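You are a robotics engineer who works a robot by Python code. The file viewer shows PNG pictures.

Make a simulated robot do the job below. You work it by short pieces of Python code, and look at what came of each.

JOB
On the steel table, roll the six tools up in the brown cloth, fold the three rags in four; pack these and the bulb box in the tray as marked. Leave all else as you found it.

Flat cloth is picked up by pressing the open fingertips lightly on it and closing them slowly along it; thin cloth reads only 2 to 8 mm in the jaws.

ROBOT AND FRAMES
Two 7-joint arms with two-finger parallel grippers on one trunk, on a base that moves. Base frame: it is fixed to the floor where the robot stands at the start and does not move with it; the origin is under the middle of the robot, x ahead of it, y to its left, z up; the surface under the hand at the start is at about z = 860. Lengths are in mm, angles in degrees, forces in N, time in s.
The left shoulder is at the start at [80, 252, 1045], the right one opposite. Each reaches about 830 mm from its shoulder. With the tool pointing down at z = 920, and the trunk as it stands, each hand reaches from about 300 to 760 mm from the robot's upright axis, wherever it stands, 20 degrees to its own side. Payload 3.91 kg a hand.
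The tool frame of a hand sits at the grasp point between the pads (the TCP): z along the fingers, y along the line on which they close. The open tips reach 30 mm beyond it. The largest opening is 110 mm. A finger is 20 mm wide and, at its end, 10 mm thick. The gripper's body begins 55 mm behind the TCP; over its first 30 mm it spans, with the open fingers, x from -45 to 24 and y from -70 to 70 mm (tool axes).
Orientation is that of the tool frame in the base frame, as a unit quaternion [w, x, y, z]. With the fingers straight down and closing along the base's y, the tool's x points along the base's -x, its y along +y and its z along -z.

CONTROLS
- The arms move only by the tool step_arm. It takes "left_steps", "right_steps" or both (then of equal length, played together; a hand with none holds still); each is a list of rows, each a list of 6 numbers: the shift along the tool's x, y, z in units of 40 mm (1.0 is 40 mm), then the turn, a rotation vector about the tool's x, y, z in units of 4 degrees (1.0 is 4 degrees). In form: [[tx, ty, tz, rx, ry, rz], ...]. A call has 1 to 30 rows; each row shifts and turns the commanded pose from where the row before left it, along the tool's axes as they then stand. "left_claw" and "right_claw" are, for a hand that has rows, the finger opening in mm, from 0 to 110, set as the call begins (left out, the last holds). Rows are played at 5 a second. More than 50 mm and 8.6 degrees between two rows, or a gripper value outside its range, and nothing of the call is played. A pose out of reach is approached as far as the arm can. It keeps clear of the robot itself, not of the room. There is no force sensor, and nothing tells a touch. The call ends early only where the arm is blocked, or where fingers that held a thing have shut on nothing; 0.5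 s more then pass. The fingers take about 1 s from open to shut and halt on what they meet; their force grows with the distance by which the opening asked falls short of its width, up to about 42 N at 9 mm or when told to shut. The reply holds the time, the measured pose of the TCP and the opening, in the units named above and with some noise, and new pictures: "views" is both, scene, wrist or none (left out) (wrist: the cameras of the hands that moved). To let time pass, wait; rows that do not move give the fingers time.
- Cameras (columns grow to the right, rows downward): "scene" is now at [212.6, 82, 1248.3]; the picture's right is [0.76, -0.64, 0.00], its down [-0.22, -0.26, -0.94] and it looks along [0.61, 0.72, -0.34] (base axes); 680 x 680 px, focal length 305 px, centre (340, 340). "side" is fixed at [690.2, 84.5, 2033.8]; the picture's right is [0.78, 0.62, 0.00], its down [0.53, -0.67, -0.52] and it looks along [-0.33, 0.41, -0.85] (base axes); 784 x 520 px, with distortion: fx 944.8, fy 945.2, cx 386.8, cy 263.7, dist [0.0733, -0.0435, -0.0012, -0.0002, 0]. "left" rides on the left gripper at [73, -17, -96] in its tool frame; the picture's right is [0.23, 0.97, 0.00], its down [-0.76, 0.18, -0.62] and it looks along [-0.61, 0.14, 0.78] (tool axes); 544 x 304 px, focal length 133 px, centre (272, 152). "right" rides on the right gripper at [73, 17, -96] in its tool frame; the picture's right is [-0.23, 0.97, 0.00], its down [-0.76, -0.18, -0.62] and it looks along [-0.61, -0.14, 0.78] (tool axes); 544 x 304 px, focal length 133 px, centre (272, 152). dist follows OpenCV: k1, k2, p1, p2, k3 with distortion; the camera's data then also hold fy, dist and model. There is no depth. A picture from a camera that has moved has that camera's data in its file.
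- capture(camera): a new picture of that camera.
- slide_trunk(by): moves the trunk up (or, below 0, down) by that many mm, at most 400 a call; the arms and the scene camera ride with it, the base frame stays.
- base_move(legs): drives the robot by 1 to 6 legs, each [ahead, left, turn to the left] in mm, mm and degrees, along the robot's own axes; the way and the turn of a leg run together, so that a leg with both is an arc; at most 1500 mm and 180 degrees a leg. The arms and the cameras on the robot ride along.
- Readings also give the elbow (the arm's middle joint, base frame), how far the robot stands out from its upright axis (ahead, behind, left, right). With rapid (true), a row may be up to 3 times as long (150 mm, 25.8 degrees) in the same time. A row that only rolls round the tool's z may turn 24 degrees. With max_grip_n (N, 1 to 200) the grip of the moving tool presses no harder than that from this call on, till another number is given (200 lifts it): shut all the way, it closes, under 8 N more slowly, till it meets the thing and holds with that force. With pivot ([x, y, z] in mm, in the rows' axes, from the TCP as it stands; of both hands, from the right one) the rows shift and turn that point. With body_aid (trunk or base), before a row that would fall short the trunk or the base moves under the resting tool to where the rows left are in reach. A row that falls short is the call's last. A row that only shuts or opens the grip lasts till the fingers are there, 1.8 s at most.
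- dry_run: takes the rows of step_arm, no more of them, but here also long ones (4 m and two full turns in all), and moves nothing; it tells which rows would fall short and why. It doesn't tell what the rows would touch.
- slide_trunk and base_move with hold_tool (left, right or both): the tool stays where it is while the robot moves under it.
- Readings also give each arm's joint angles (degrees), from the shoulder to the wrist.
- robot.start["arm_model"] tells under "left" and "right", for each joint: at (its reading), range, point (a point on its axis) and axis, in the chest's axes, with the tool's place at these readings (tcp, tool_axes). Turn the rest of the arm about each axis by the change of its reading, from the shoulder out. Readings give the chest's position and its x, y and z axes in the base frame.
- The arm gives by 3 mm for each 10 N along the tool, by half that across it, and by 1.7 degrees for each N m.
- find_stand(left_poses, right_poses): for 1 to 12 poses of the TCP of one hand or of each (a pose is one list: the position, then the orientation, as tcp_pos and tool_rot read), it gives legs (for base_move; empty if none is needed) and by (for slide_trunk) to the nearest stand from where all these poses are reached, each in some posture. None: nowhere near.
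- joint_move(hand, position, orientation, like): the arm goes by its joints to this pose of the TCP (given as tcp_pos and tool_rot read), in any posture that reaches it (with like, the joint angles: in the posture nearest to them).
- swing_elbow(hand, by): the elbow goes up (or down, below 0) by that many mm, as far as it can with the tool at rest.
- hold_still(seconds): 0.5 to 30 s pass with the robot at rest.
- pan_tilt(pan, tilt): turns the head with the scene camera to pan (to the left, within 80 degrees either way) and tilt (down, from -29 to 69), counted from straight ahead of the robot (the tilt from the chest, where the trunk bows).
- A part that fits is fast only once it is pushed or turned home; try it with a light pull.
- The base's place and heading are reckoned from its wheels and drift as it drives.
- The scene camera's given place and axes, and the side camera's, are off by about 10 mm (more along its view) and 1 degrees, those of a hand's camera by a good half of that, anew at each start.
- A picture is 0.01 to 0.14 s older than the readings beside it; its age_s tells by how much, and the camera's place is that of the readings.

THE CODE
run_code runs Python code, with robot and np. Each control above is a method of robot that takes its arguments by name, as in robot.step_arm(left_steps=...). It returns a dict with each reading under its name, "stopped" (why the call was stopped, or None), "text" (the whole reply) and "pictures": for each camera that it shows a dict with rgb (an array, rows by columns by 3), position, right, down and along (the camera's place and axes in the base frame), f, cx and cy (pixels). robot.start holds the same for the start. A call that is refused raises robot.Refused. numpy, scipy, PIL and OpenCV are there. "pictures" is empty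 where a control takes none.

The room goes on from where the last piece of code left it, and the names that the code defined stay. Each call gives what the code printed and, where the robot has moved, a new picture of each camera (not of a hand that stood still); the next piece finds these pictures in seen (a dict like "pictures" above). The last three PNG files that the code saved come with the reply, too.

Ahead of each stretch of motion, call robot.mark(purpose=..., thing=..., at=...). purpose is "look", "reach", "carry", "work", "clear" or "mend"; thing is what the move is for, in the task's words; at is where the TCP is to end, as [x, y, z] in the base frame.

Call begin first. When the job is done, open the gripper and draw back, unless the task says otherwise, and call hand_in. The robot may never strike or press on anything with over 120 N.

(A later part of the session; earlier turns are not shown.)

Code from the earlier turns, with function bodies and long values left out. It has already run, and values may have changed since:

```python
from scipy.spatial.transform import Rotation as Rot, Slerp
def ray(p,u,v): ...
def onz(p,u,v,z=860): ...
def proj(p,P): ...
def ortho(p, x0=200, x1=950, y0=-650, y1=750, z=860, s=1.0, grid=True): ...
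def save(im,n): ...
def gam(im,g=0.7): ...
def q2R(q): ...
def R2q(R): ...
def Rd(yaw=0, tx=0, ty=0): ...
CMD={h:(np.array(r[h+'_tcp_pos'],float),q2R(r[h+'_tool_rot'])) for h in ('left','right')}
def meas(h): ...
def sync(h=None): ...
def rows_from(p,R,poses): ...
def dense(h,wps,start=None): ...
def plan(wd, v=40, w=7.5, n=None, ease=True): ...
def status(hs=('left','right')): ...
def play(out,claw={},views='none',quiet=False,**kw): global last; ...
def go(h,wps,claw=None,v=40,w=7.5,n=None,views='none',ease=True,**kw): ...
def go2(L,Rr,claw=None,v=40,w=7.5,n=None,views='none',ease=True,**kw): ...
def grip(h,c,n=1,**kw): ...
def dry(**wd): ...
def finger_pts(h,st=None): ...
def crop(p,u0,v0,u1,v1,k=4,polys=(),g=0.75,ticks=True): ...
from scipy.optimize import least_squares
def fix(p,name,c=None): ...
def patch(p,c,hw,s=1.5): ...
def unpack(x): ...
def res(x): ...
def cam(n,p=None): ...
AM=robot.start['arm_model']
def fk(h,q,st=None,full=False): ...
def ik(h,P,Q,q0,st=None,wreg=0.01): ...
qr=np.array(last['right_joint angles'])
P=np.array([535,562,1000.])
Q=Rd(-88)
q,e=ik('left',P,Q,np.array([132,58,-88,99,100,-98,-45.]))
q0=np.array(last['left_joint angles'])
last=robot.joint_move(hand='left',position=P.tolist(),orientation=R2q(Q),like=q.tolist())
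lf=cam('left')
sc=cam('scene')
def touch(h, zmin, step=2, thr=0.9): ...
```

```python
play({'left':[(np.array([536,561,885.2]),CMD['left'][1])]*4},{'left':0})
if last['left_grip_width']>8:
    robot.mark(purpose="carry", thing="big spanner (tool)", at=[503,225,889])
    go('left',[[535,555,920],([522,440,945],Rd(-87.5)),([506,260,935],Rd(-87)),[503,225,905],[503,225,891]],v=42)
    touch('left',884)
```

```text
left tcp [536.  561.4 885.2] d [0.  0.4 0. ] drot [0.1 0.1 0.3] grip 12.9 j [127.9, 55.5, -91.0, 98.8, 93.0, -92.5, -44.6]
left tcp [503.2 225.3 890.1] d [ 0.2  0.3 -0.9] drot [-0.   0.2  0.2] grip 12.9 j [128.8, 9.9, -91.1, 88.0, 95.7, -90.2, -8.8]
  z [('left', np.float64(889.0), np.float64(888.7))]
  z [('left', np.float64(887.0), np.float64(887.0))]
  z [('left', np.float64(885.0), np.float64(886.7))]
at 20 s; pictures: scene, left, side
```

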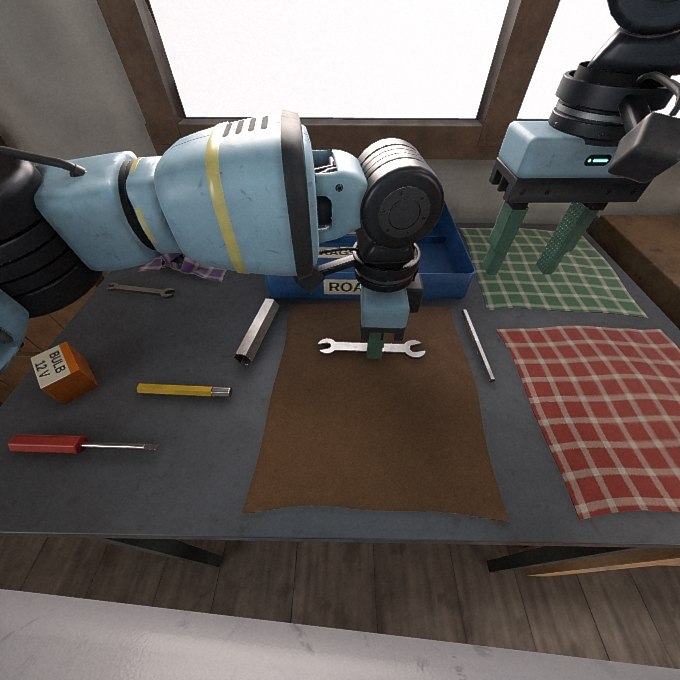

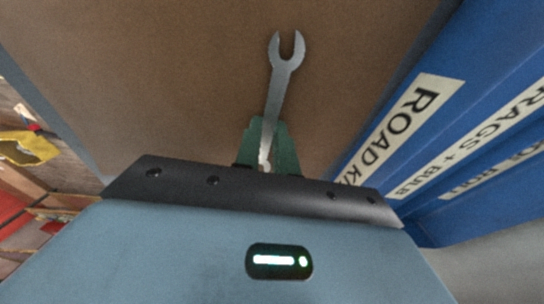

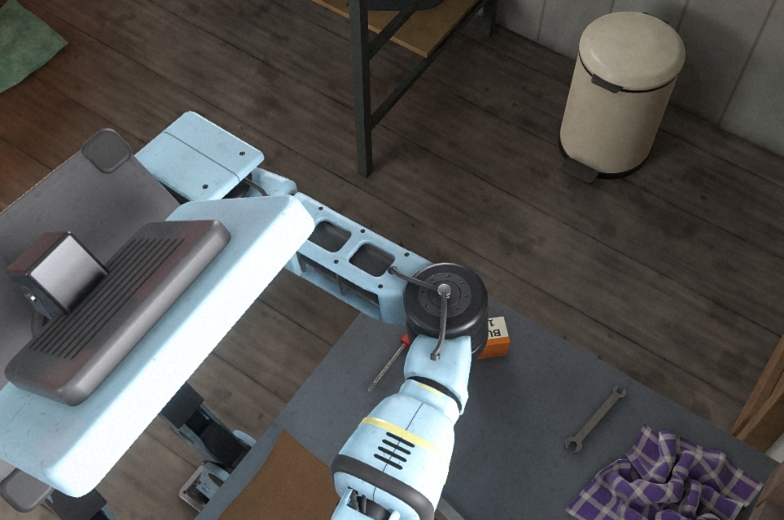

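```python
robot.mark(purpose="clear", thing="big spanner (tool)", at=[503,225,888])
play({'left':[(np.array([503,225,888.]),CMD['left'][1])]*2},{'left':30},quiet=True)
robot.mark(purpose="reach", thing="small spanner (tool)", at=[596,620,885])
go('left',[[503,230,920],([525,400,950],Rd(-90)),([588,595,935],Rd(-94)),[596,619,905],[596,619,887]],v=44)
touch('left',881)
zt=meas('left')[0][2]
play({'left':[(np.array([596,619,zt]),CMD['left'][1])]*3},{'left':0})
if last['left_grip_width']>5:
    robot.mark(purpose="carry", thing="small spanner (tool)", at=[478,223,888])
    go('left',[[592,612,920],([530,440,948],Rd(-90)),([484,258,932],Rd(-87)),[478,223,905],[478,223,889]],v=44)
```

```text
left tcp [595.8 619.3 886.9] d [-0.2  0.3 -0.1] drot [-0.2 -0.1  0.1] grip 29.9 j [127.0, 51.6, -90.6, 78.9, 92.0, -92.7, -66.5]
  z [('left', np.float64(885.0), np.float64(885.3))]
  z [('left', np.float64(883.0), np.float64(884.9))]
left tcp [595.8 619.  884.8] d [-0.2  0.  -0.1] drot [-0.1 -0.1  0.1] grip 8.7 j [126.8, 51.6, -90.5, 79.0, 91.8, -92.5, -66.4]
left tcp [478.6 222.8 889.9] d [ 0.6 -0.2  0.9] drot [0.1 0.1 0.1] grip 8.7 j [129.3, 10.5, -91.4, 93.4, 96.0, -89.5, -4.2]
at 29 s; pictures: scene, left, side
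```

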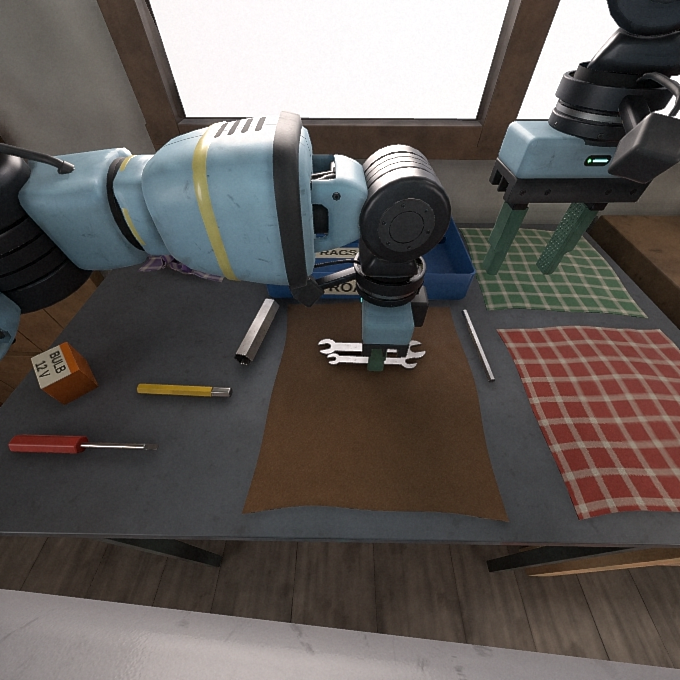

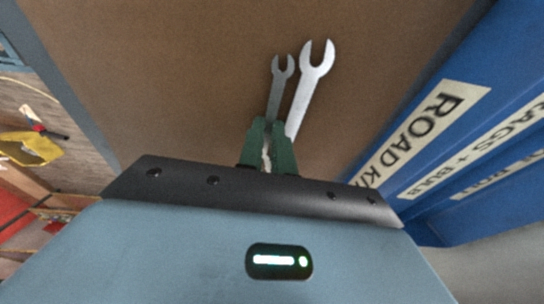

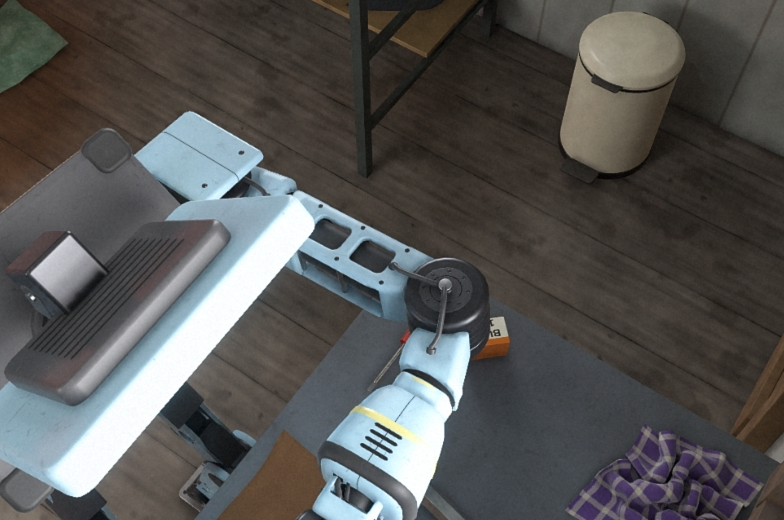

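```python
play({'left':[(np.array([478,223,887.8]),CMD['left'][1])]},quiet=True)
robot.mark(purpose="clear", thing="small spanner (tool)", at=[478,223,888])
grip('left',16,n=1,quiet=True)
robot.mark(purpose="reach", thing="hex socket (tool)", at=[517,396,892])
go('left',[[478,224,912]],n=1,quiet=True)
go('left',[([492,290,945],Rd(-55)),([514,385,945],Rd(-10)),([517,396,925],Rd(-6))],claw=48,v=44,w=8)
lf=cam('left'); sc=cam('scene')
save(np.hstack([gam(ortho(lf,420,620,130,460,872,2.6)),gam(ortho(sc,420,620,130,460,866,2.6))]),'o1')
```

```text
left tcp [517.  396.1 925.4] d [0.  0.1 0.4] drot [0.2 0.1 0. ] grip 47.7 j [134.5, 35.7, -93.2, 101.1, 99.7, -91.9, 59.2]
at 33 s; pictures: scene, left, side, o1.png
```

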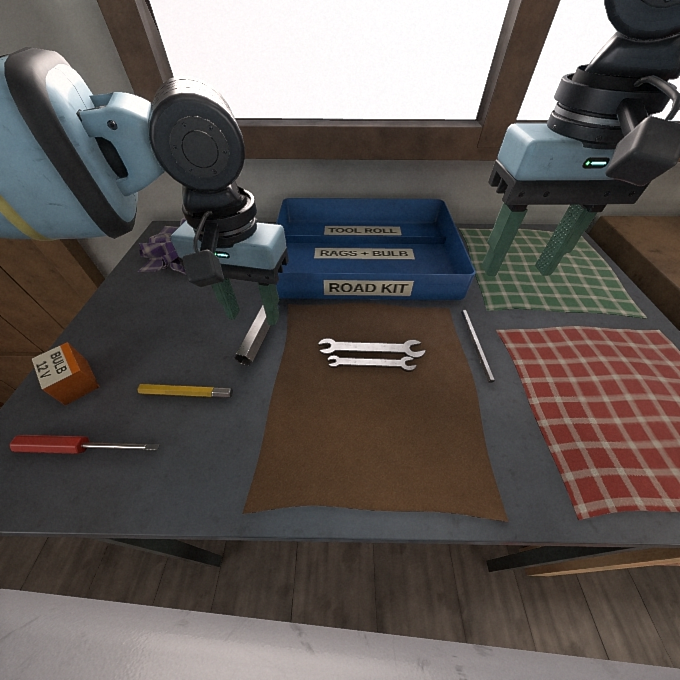

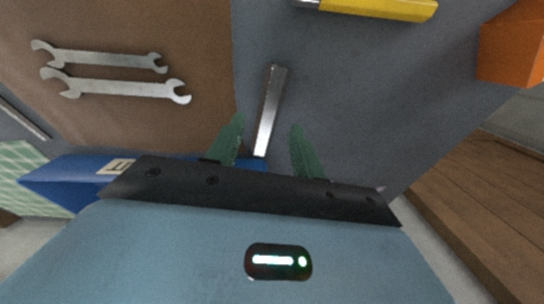

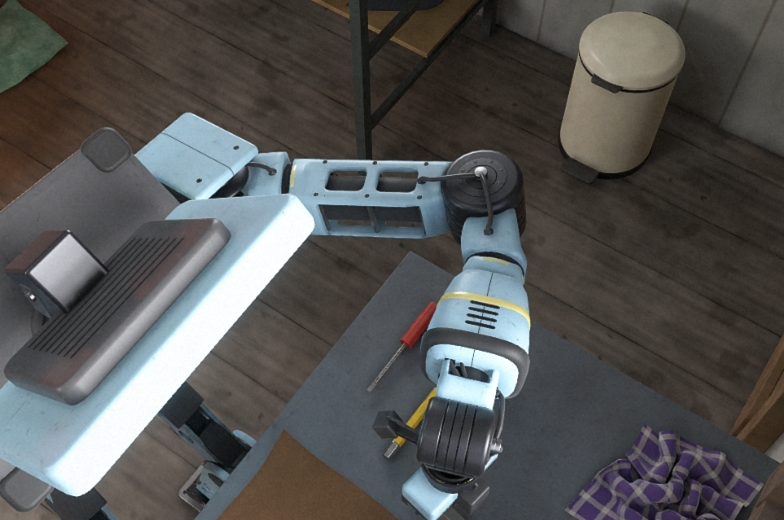

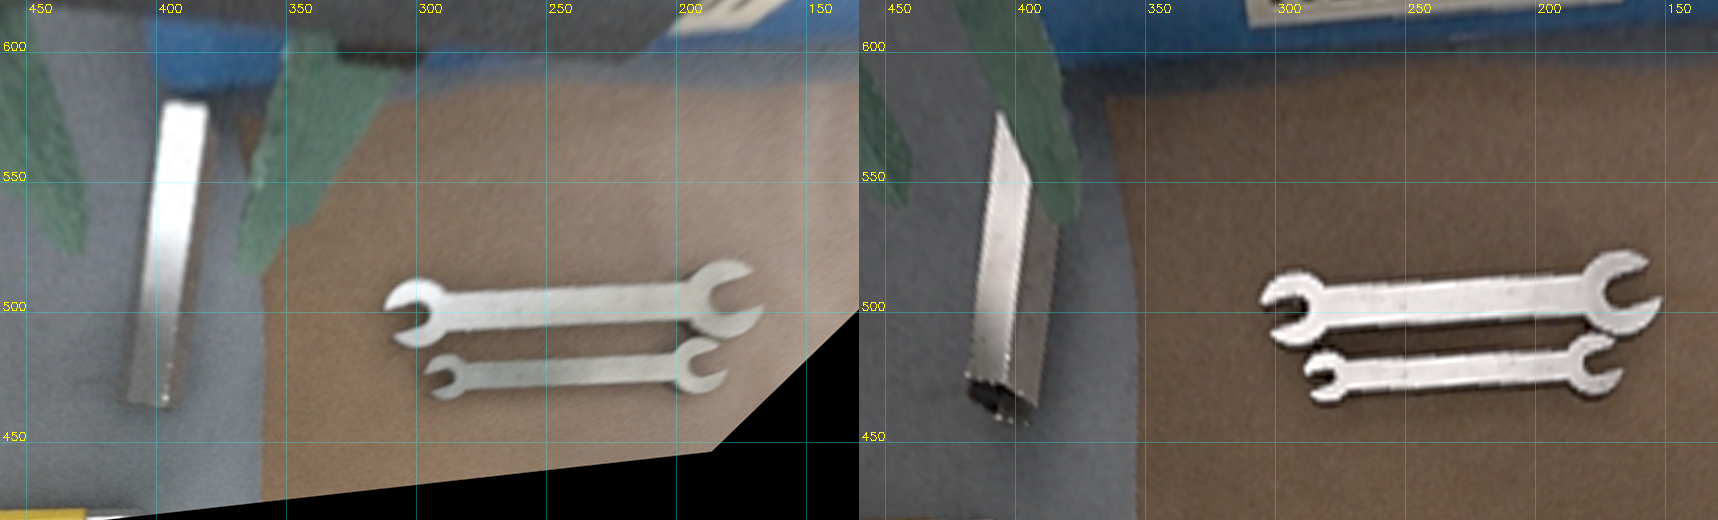

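```python
go('left',[[519,395.5,891]],n=2,quiet=True)
grip('left',0,n=1,max_grip_n=20)
if last['left_grip_width']>15:
    robot.mark(purpose="carry", thing="hex socket (tool)", at=[477,217,897])
    go('left',[([516,392,925],Rd(-10)),([496,305,938],Rd(-50)),([479,222,920],Rd(-87)),[478,217,897.5]],v=42,w=8)
```

```text
left tcp [519.2 395.8 891.5] d [0.2 0.3 0.5] drot [ 0.2 -0.  -0.2] grip 27.2 j [132.4, 35.7, -95.8, 101.6, 97.0, -88.3, 59.2]
left tcp [478.  217.1 898. ] d [-0.   0.1  0.5] drot [ 0.1 -0.2  0.3] grip 27.0 j [129.9, 9.6, -90.4, 92.7, 96.3, -90.5, -3.7]
at 39 s; pictures: scene, left, side
```

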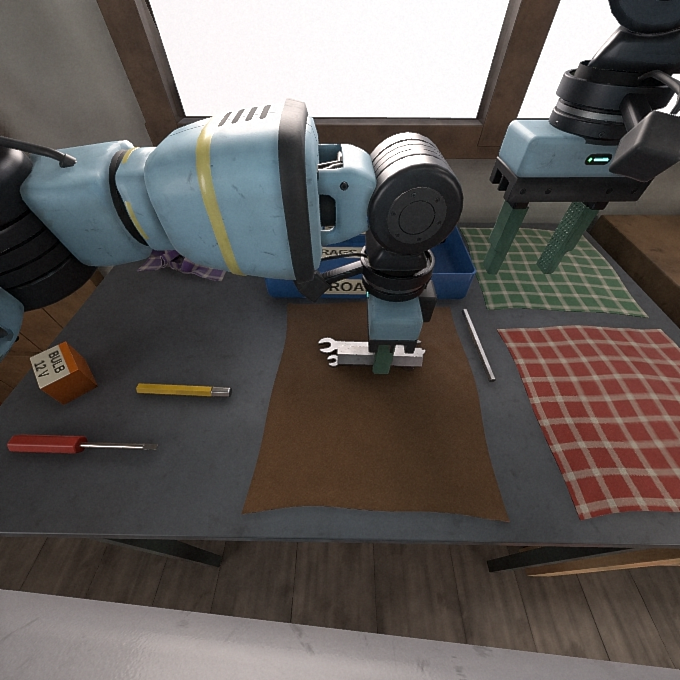

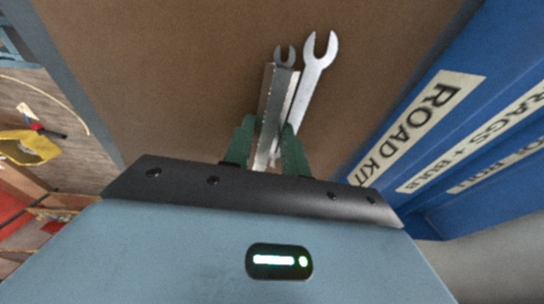

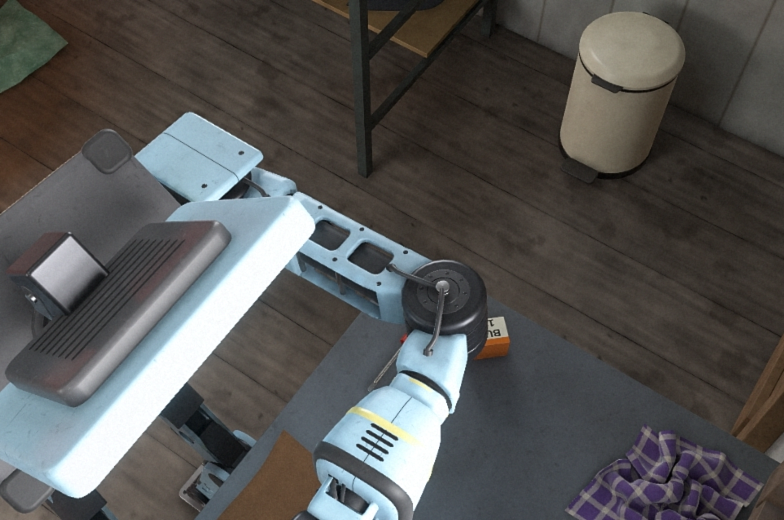

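```python
def dryplan(wd,**kw):
    out=plan(wd,**kw); args={h+'_steps':rows_from(*CMD[h],ps[:30]) for h,ps in out.items()}
    t=robot.dry_run(**args)['text']; print('dry:',t); return t.startswith('every')
wp=[[476,222,930],[400,400,950],[333,585,940],[329,608,915],[329,608,888]]
if dryplan({'left':wp},v=44):
    robot.mark(purpose="clear", thing="hex socket (tool)", at=[478,217,897])
    play({'left':[(np.array([478,217,896.5]),CMD['left'][1])]*2},{'left':38},quiet=True)
    robot.mark(purpose="reach", thing="screwdriver (tool)", at=[329,608,888])
    go('left',wp,v=44)
    sc=cam('scene'); save(gam(ortho(sc,420,620,110,360,872,4)),'o1')
```

```text
dry: every row is in reach
left tcp [329.7 608.3 888.2] d [0.7 0.3 0.2] drot [ 0.2  0.  -0.2] grip 38.1 j [124.9, 89.6, -84.1, 139.7, 95.8, -95.0, -36.9]
at 43 s; pictures: scene, left, side, o1.png
```

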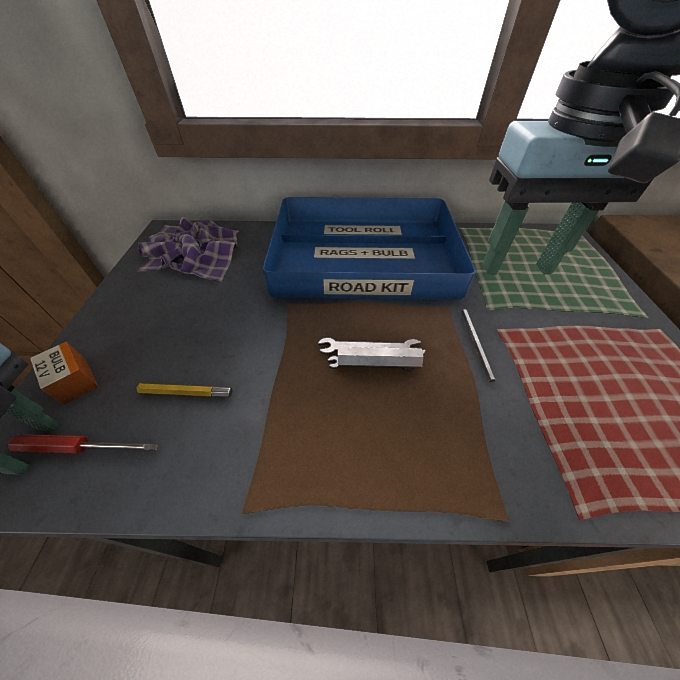

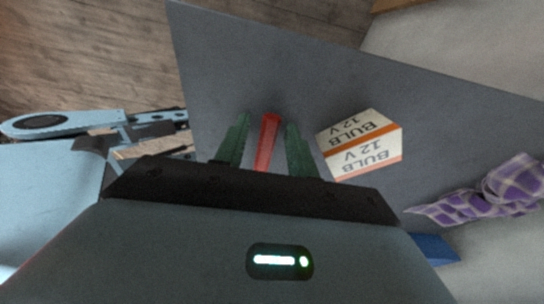

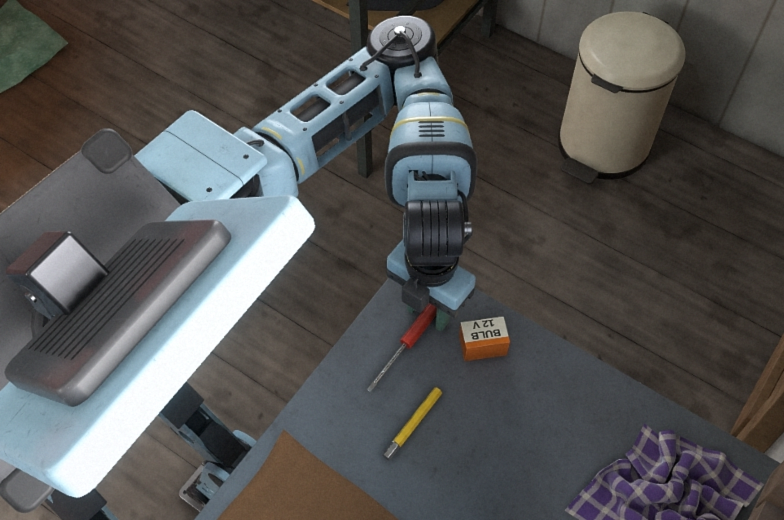

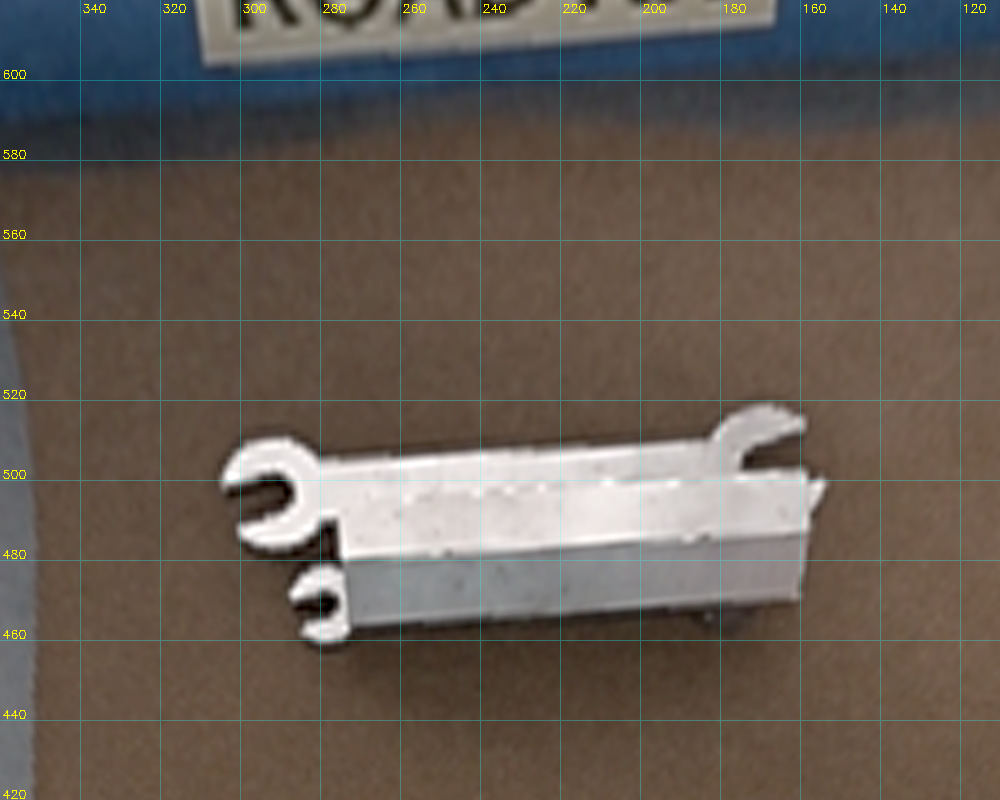

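```python
wp=[[333,604,920],[400,470,945],[488,312,935],[499.5,290,915],[499.5,290,895.5]]
if dryplan({'left':wp},v=42):
    grip('left',0,n=1,max_grip_n=200)
    if last['left_grip_width']>10:
        robot.mark(purpose="carry", thing="screwdriver (tool)", at=[499.5,290,895])
        go('left',wp,v=42)
```

```text
dry: every row is in reach
left tcp [329.5 608.3 888.2] d [0.5 0.3 0.2] drot [ 0.   0.  -0.2] grip 18.5 j [124.9, 89.6, -84.1, 139.7, 95.8, -94.9, -36.9]
left tcp [500.  290.7 896.2] d [0.5 0.7 0.7] drot [-0.1 -0.2 -0.3] grip 18.5 j [128.2, 20.9, -89.5, 97.6, 94.8, -91.6, -10.5]
at 46 s; pictures: scene, left, side
```

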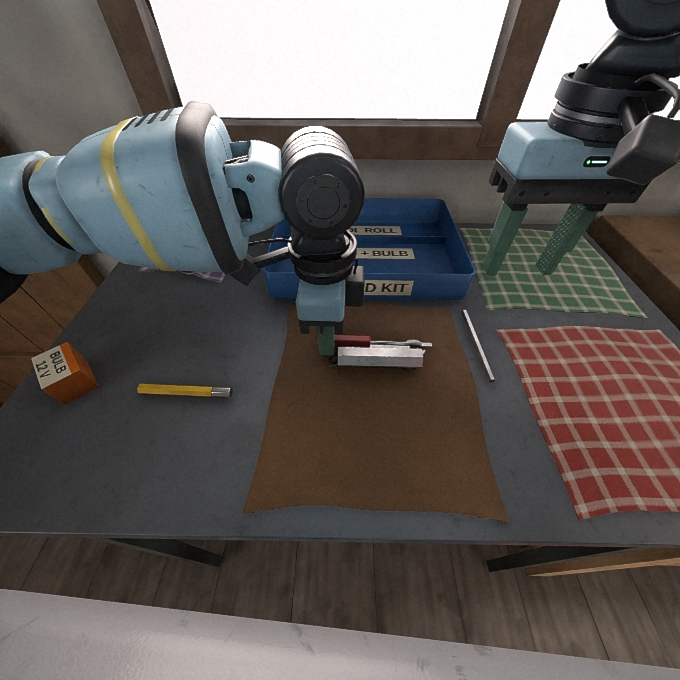

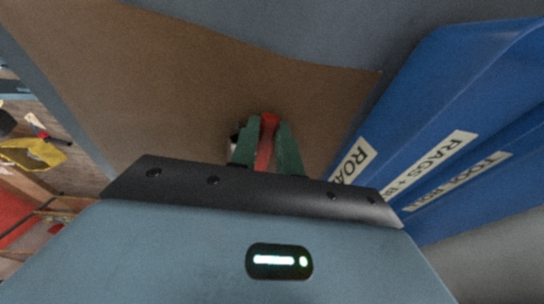

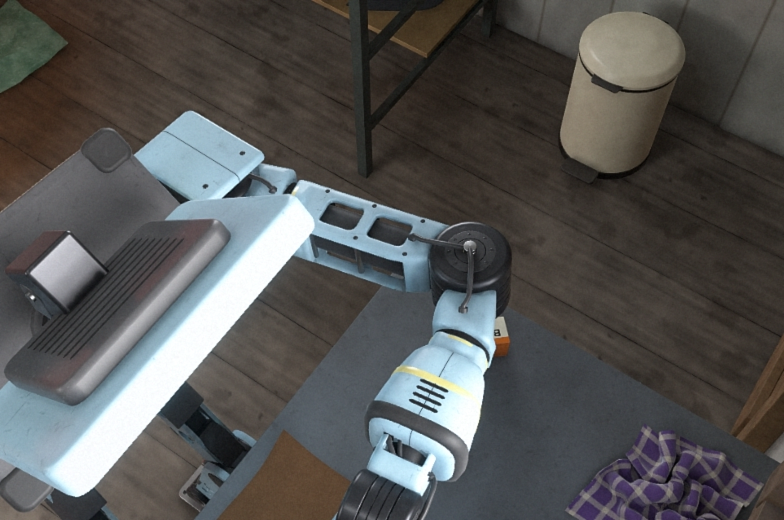

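```python
robot.mark(purpose="clear", thing="screwdriver (tool)", at=[499.5,290,895])
play({'left':[(np.array([499.5,290,894.8]),CMD['left'][1])]*2},{'left':28},quiet=True)
robot.mark(purpose="reach", thing="tyre gauge and tommy bar (tools)", at=[410.5,463,888])
sync('right')
go2([[497,294,928],[450,385,935],([412,458,915],Rd(-88.5)),[410.5,463,888]],
    [[521,79,1000],[526,76,955],[528,75.5,925],[528,75.5,905]],claw=(32,18),v=42)
rt=cam('right'); sc=cam('scene')
save(np.hstack([gam(ortho(rt,440,620,20,180,866,4)),gam(ortho(sc,440,620,20,330,866,4))]),'o1')
```

```text
left tcp [410.1 463.4 888.3] d [-0.4  0.4  0.3] drot [ 0.  -0.2  0.1] grip 32.4 j [127.0, 55.3, -87.7, 128.5, 94.9, -92.9, -15.1]
right tcp [528.   75.5 905.1] d [0.  0.  0.1] drot [0. 0. 0.] grip 17.6 j [131.1, 36.5, -91.8, 99.8, 96.5, -91.5, 57.6]
at 49 s; pictures: scene, right, left, side, o1.png
```

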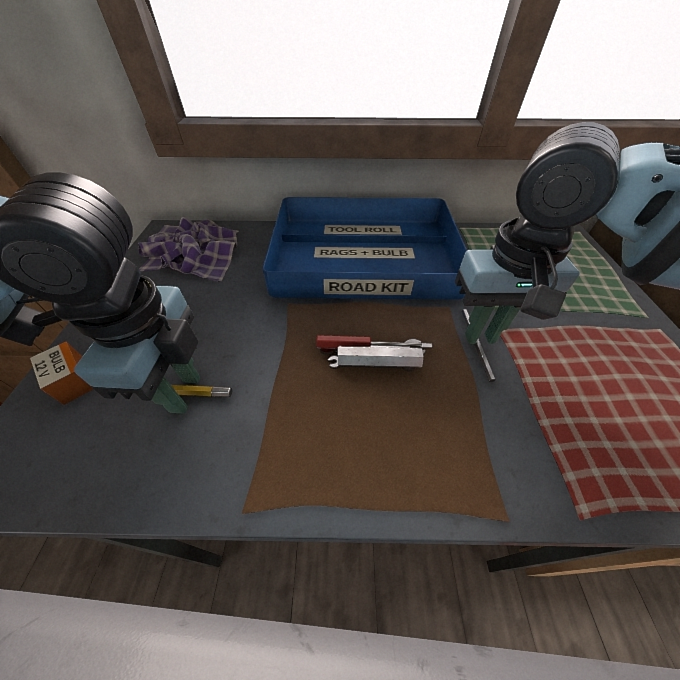

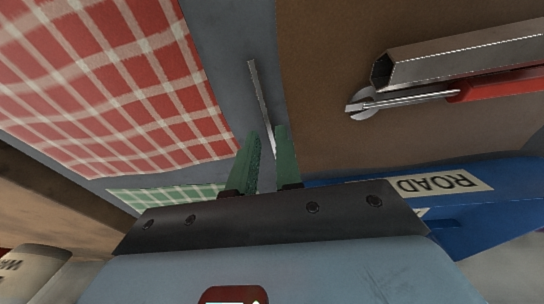

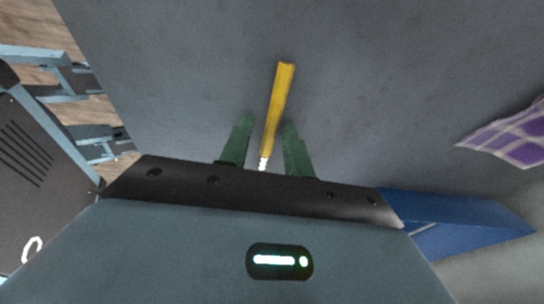

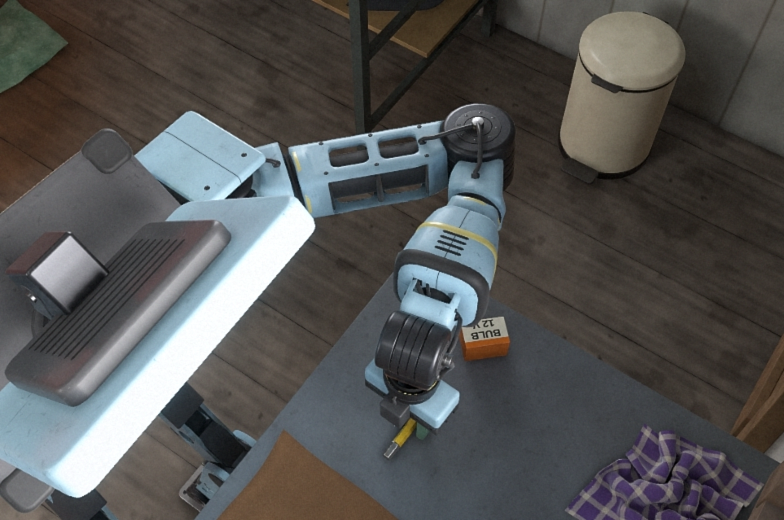

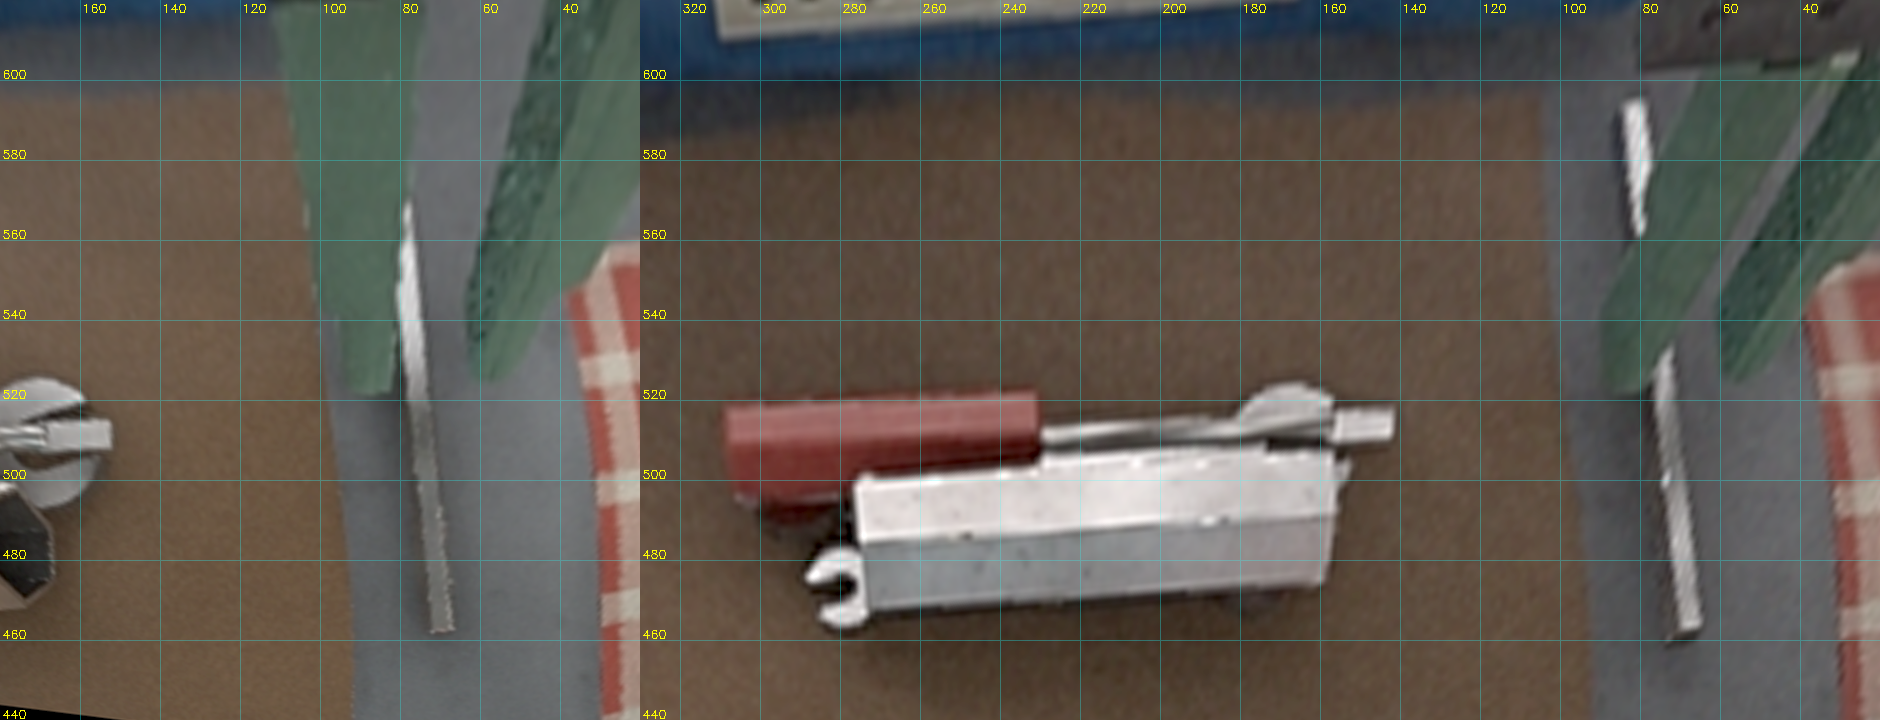

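```python
grip('left',0,n=1)
if last['left_grip_width']>8:
    robot.mark(purpose="carry", thing="tyre gauge (tool)", at=[493,249,916])
    go2([[414,458,915],[452,355,945],([490,258,936],Rd(-87)),[493,249,916.5]],
        [[528,76,902],[528,76,897],[528,76,892],[528,76,889]],v=40)
    touch('right',882)
```

```text
left tcp [411.2 463.5 888.4] d [0.7 0.5 0.4] drot [ 0.1 -0.1  0.1] grip 12.0 j [127.0, 55.2, -87.7, 128.3, 94.9, -92.9, -15.2]
left tcp [492.5 249.3 917.6] d [-0.5  0.3  1.1] drot [ 0.  -0.2 -0.3] grip 12.0 j [131.0, 14.2, -88.8, 93.3, 97.5, -92.6, -8.0]
right tcp [528.   75.6 894.6] d [ 0.  -0.4  5.6] drot [ 0.  -0.2 -0.1] grip 17.6 j [130.0, 36.6, -92.2, 100.1, 95.3, -90.6, 57.8]
at 52 s; pictures: scene, right, left, side
```

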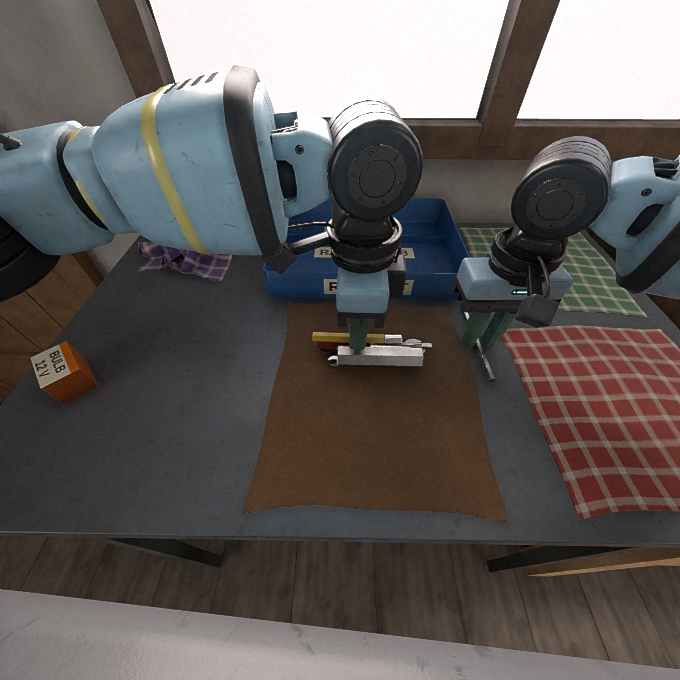

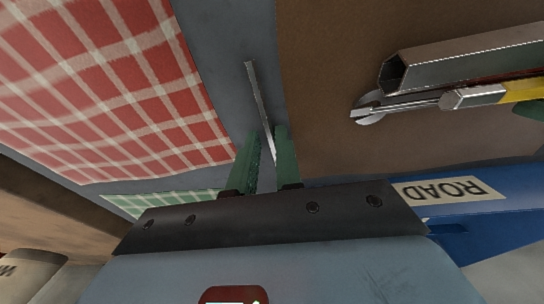

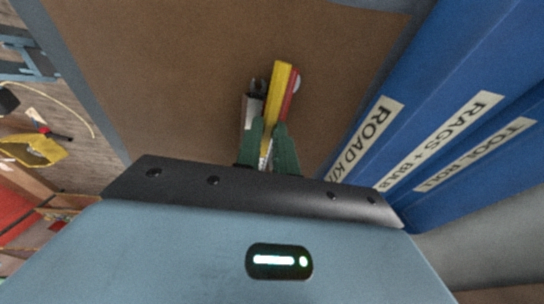

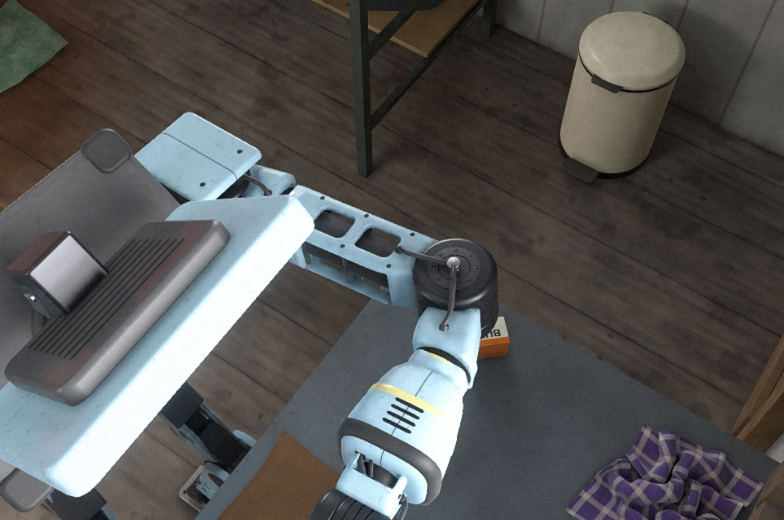

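```python
rt=cam('right'); sc=cam('scene')
save(np.hstack([crop(rt,220,90,320,190,8,finger_pts('right')),crop(sc,440,295,540,395,8,finger_pts('right'))]),'c1')
save(crop(sc,300,305,440,385,8,finger_pts('left')),'c2')
```

```text
at 52 s; pictures: c1.png, c2.png
```

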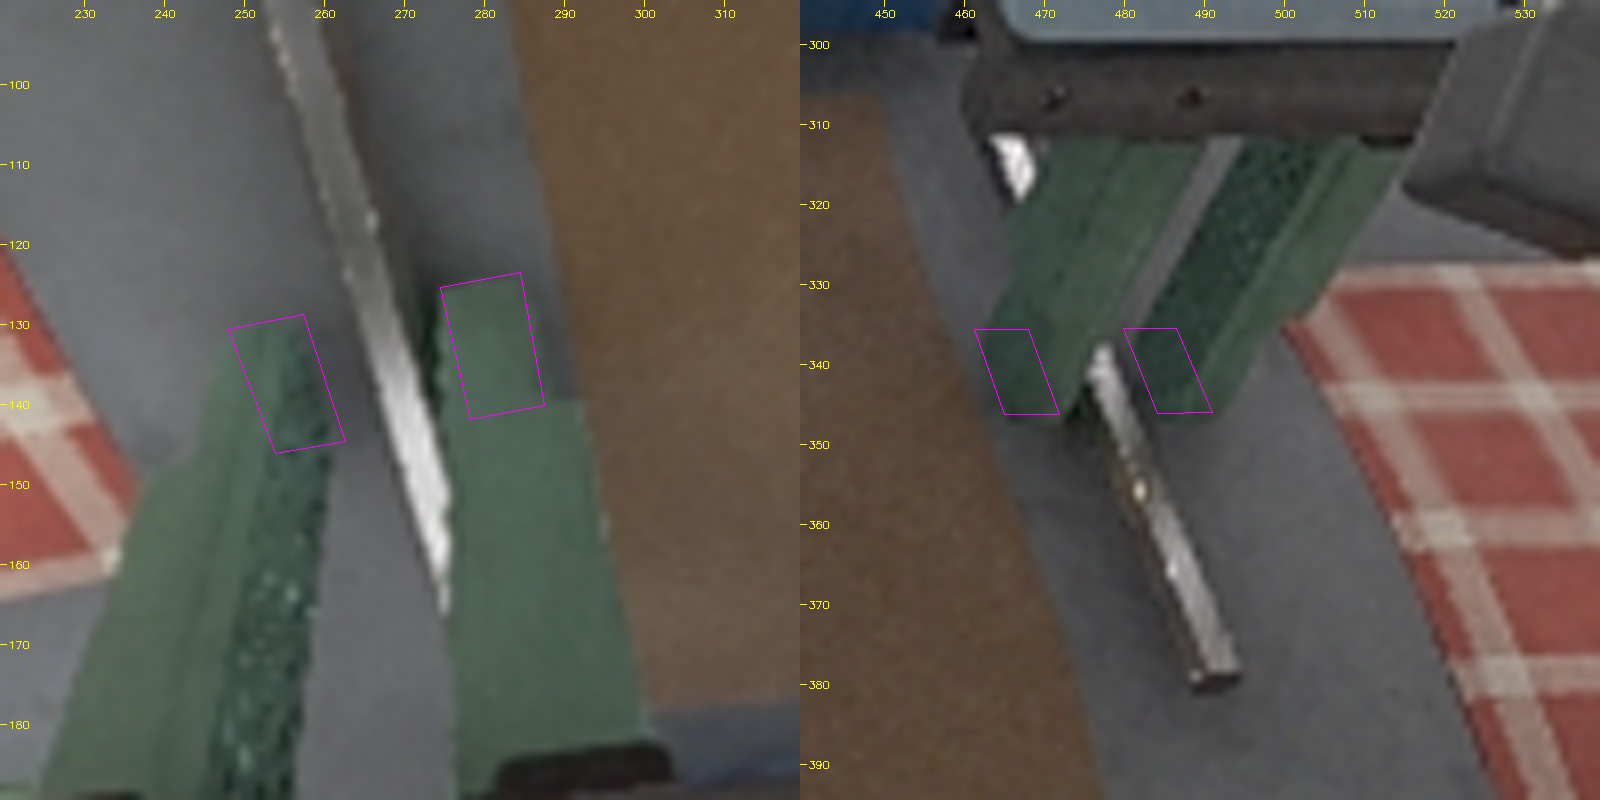

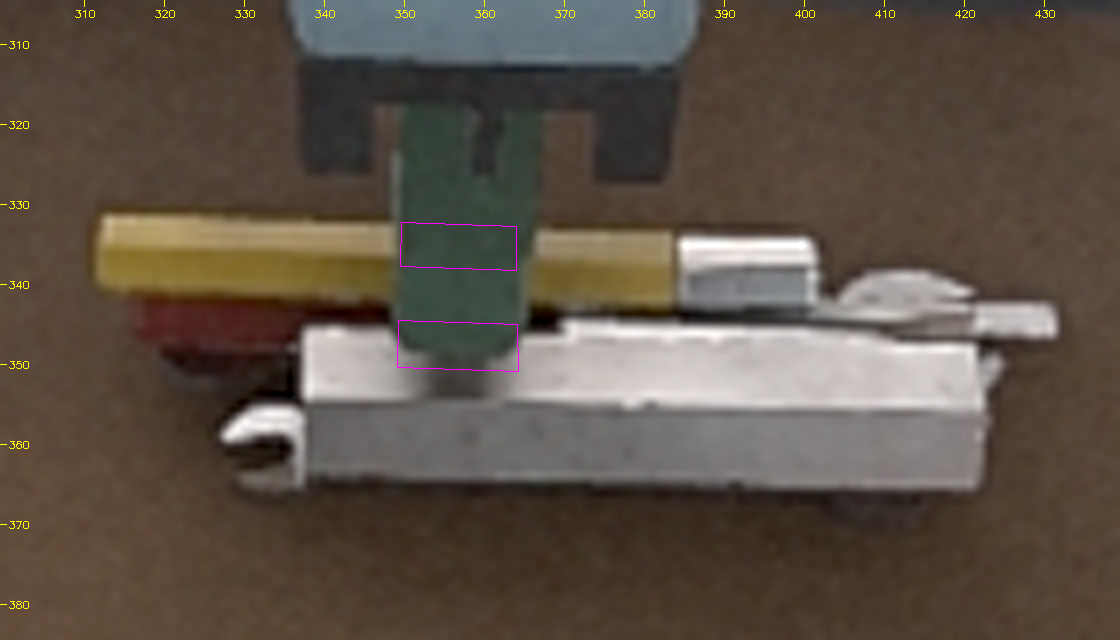

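```python
ZT={'left':885.1,'right':894.6}
robot.mark(purpose="clear", thing="tyre gauge (tool)", at=[493,249,915])
play({'left':[(np.array([493,249,915.]),CMD['left'][1])]*2,'right':[(np.array([528,76,894.8]),CMD['right'][1])]*2},{'left':20,'right':0})
robot.mark(purpose="carry", thing="tommy bar (tool)", at=[448,224,898])
L=[[494,252,940],[525,315,960],[555,380,965],[560,385,965]]
Rr=[([526,78,925],Rd(10)),([485,140,945],Rd(50)),([450,215,925],Rd(93)),[448,222,899]]
if last['right_grip_width']>3 and dryplan({'left':L,'right':Rr},w=8):
    go2(L,Rr,w=8)
    sc=cam('scene'); save(crop(sc,280,280,480,400,6),'c2')
```

```text
left tcp [493.5 249.3 915.6] d [0.5 0.3 0.6] drot [ 0.1 -0.1  0.2] grip 20.0 j [130.8, 14.3, -88.9, 93.3, 97.4, -92.5, -7.6]
right tcp [528.1  75.6 894.8] d [ 0.1 -0.4  0. ] drot [ 0.1  0.  -0.1] grip 7.7 j [130.0, 36.5, -92.1, 100.0, 95.5, -90.8, 57.8]
dry: every row is in reach
left tcp [559.7 385.6 964.7] d [-0.3  0.6 -0.3] drot [0.2 0.  0.2] grip 20.0 j [133.6, 29.4, -86.3, 87.5, 98.6, -99.2, -27.7]
right tcp [447.7 222.3 898.8] d [-0.3  0.3 -0.2] drot [-0.  -0.   0.2] grip 7.7 j [128.5, 17.5, -88.2, 104.9, 95.6, -91.9, -5.6]
at 56 s; pictures: scene, right, left, side, c2.png
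```

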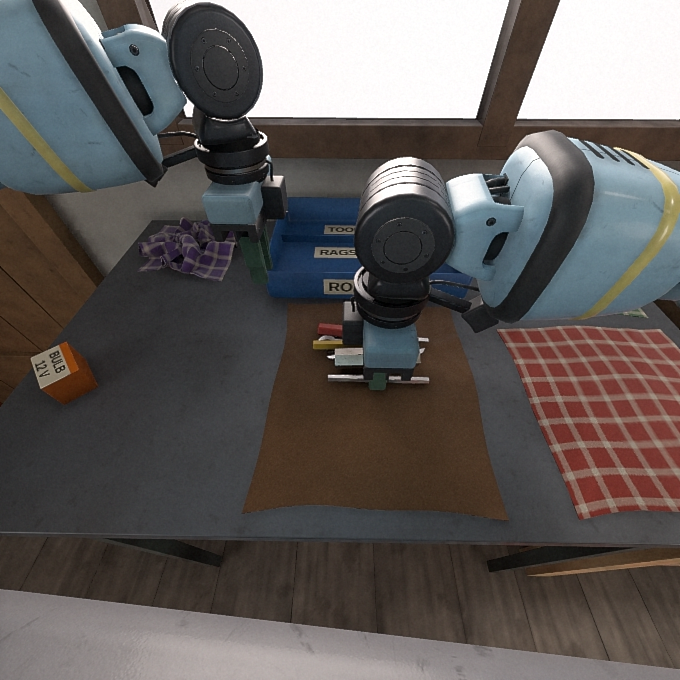

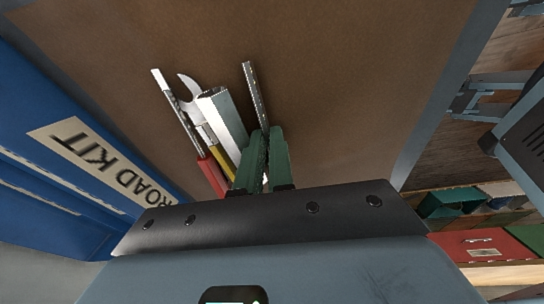

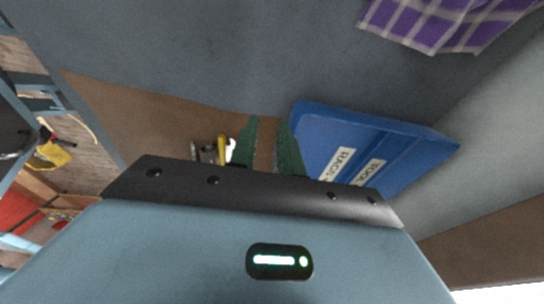

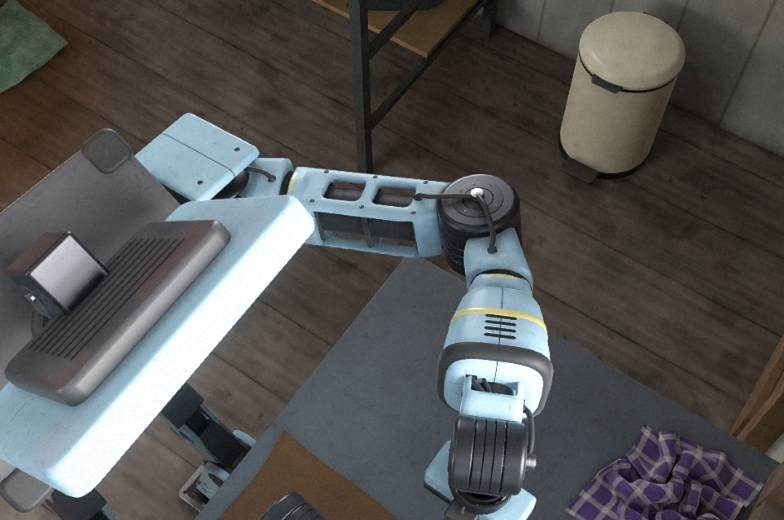

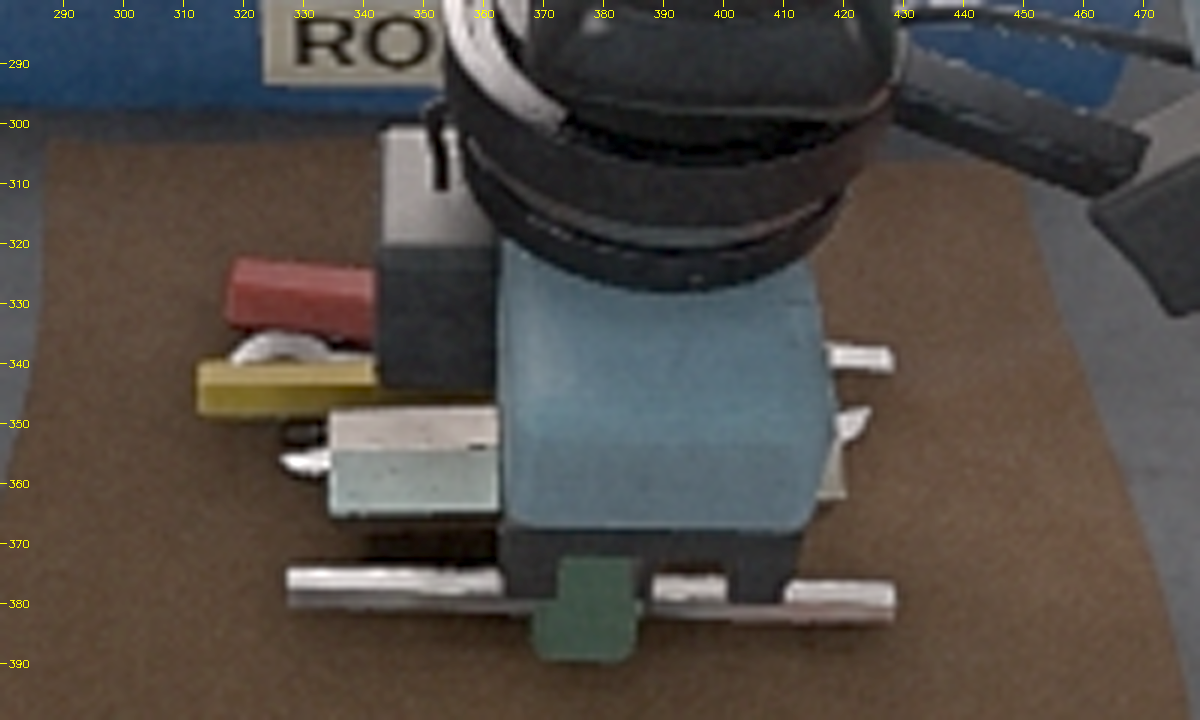

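```python
robot.mark(purpose="clear", thing="tommy bar (tool)", at=[448,222,897])
play({'right':[(np.array([448,222,897.5]),CMD['right'][1])]},{'right':15},quiet=True)
go('right',[[448,224,932]],n=2,quiet=True)
robot.mark(purpose="work", thing="six tools: gather on the brown cloth", at=[490,245,899])
go('right',[[470,232,945],[491,240,942]],claw=110,n=4)
rt=cam('right'); lf=cam('left'); sc=cam('scene')
save(np.hstack([gam(ortho(rt,410,620,110,350,872,3)),gam(ortho(sc,410,620,110,350,872,3))]),'o1')
save(crop(rt,170,60,370,200,6,finger_pts('right')),'c1')
```

```text
right tcp [490.9 239.3 941.8] d [-0.1 -0.7 -0.2] drot [-0.1  0.4  0.1] grip 110.0 j [131.1, 12.5, -84.9, 91.3, 98.2, -96.6, -13.5]
at 59 s; pictures: scene, right, side, o1.png, c1.png
```

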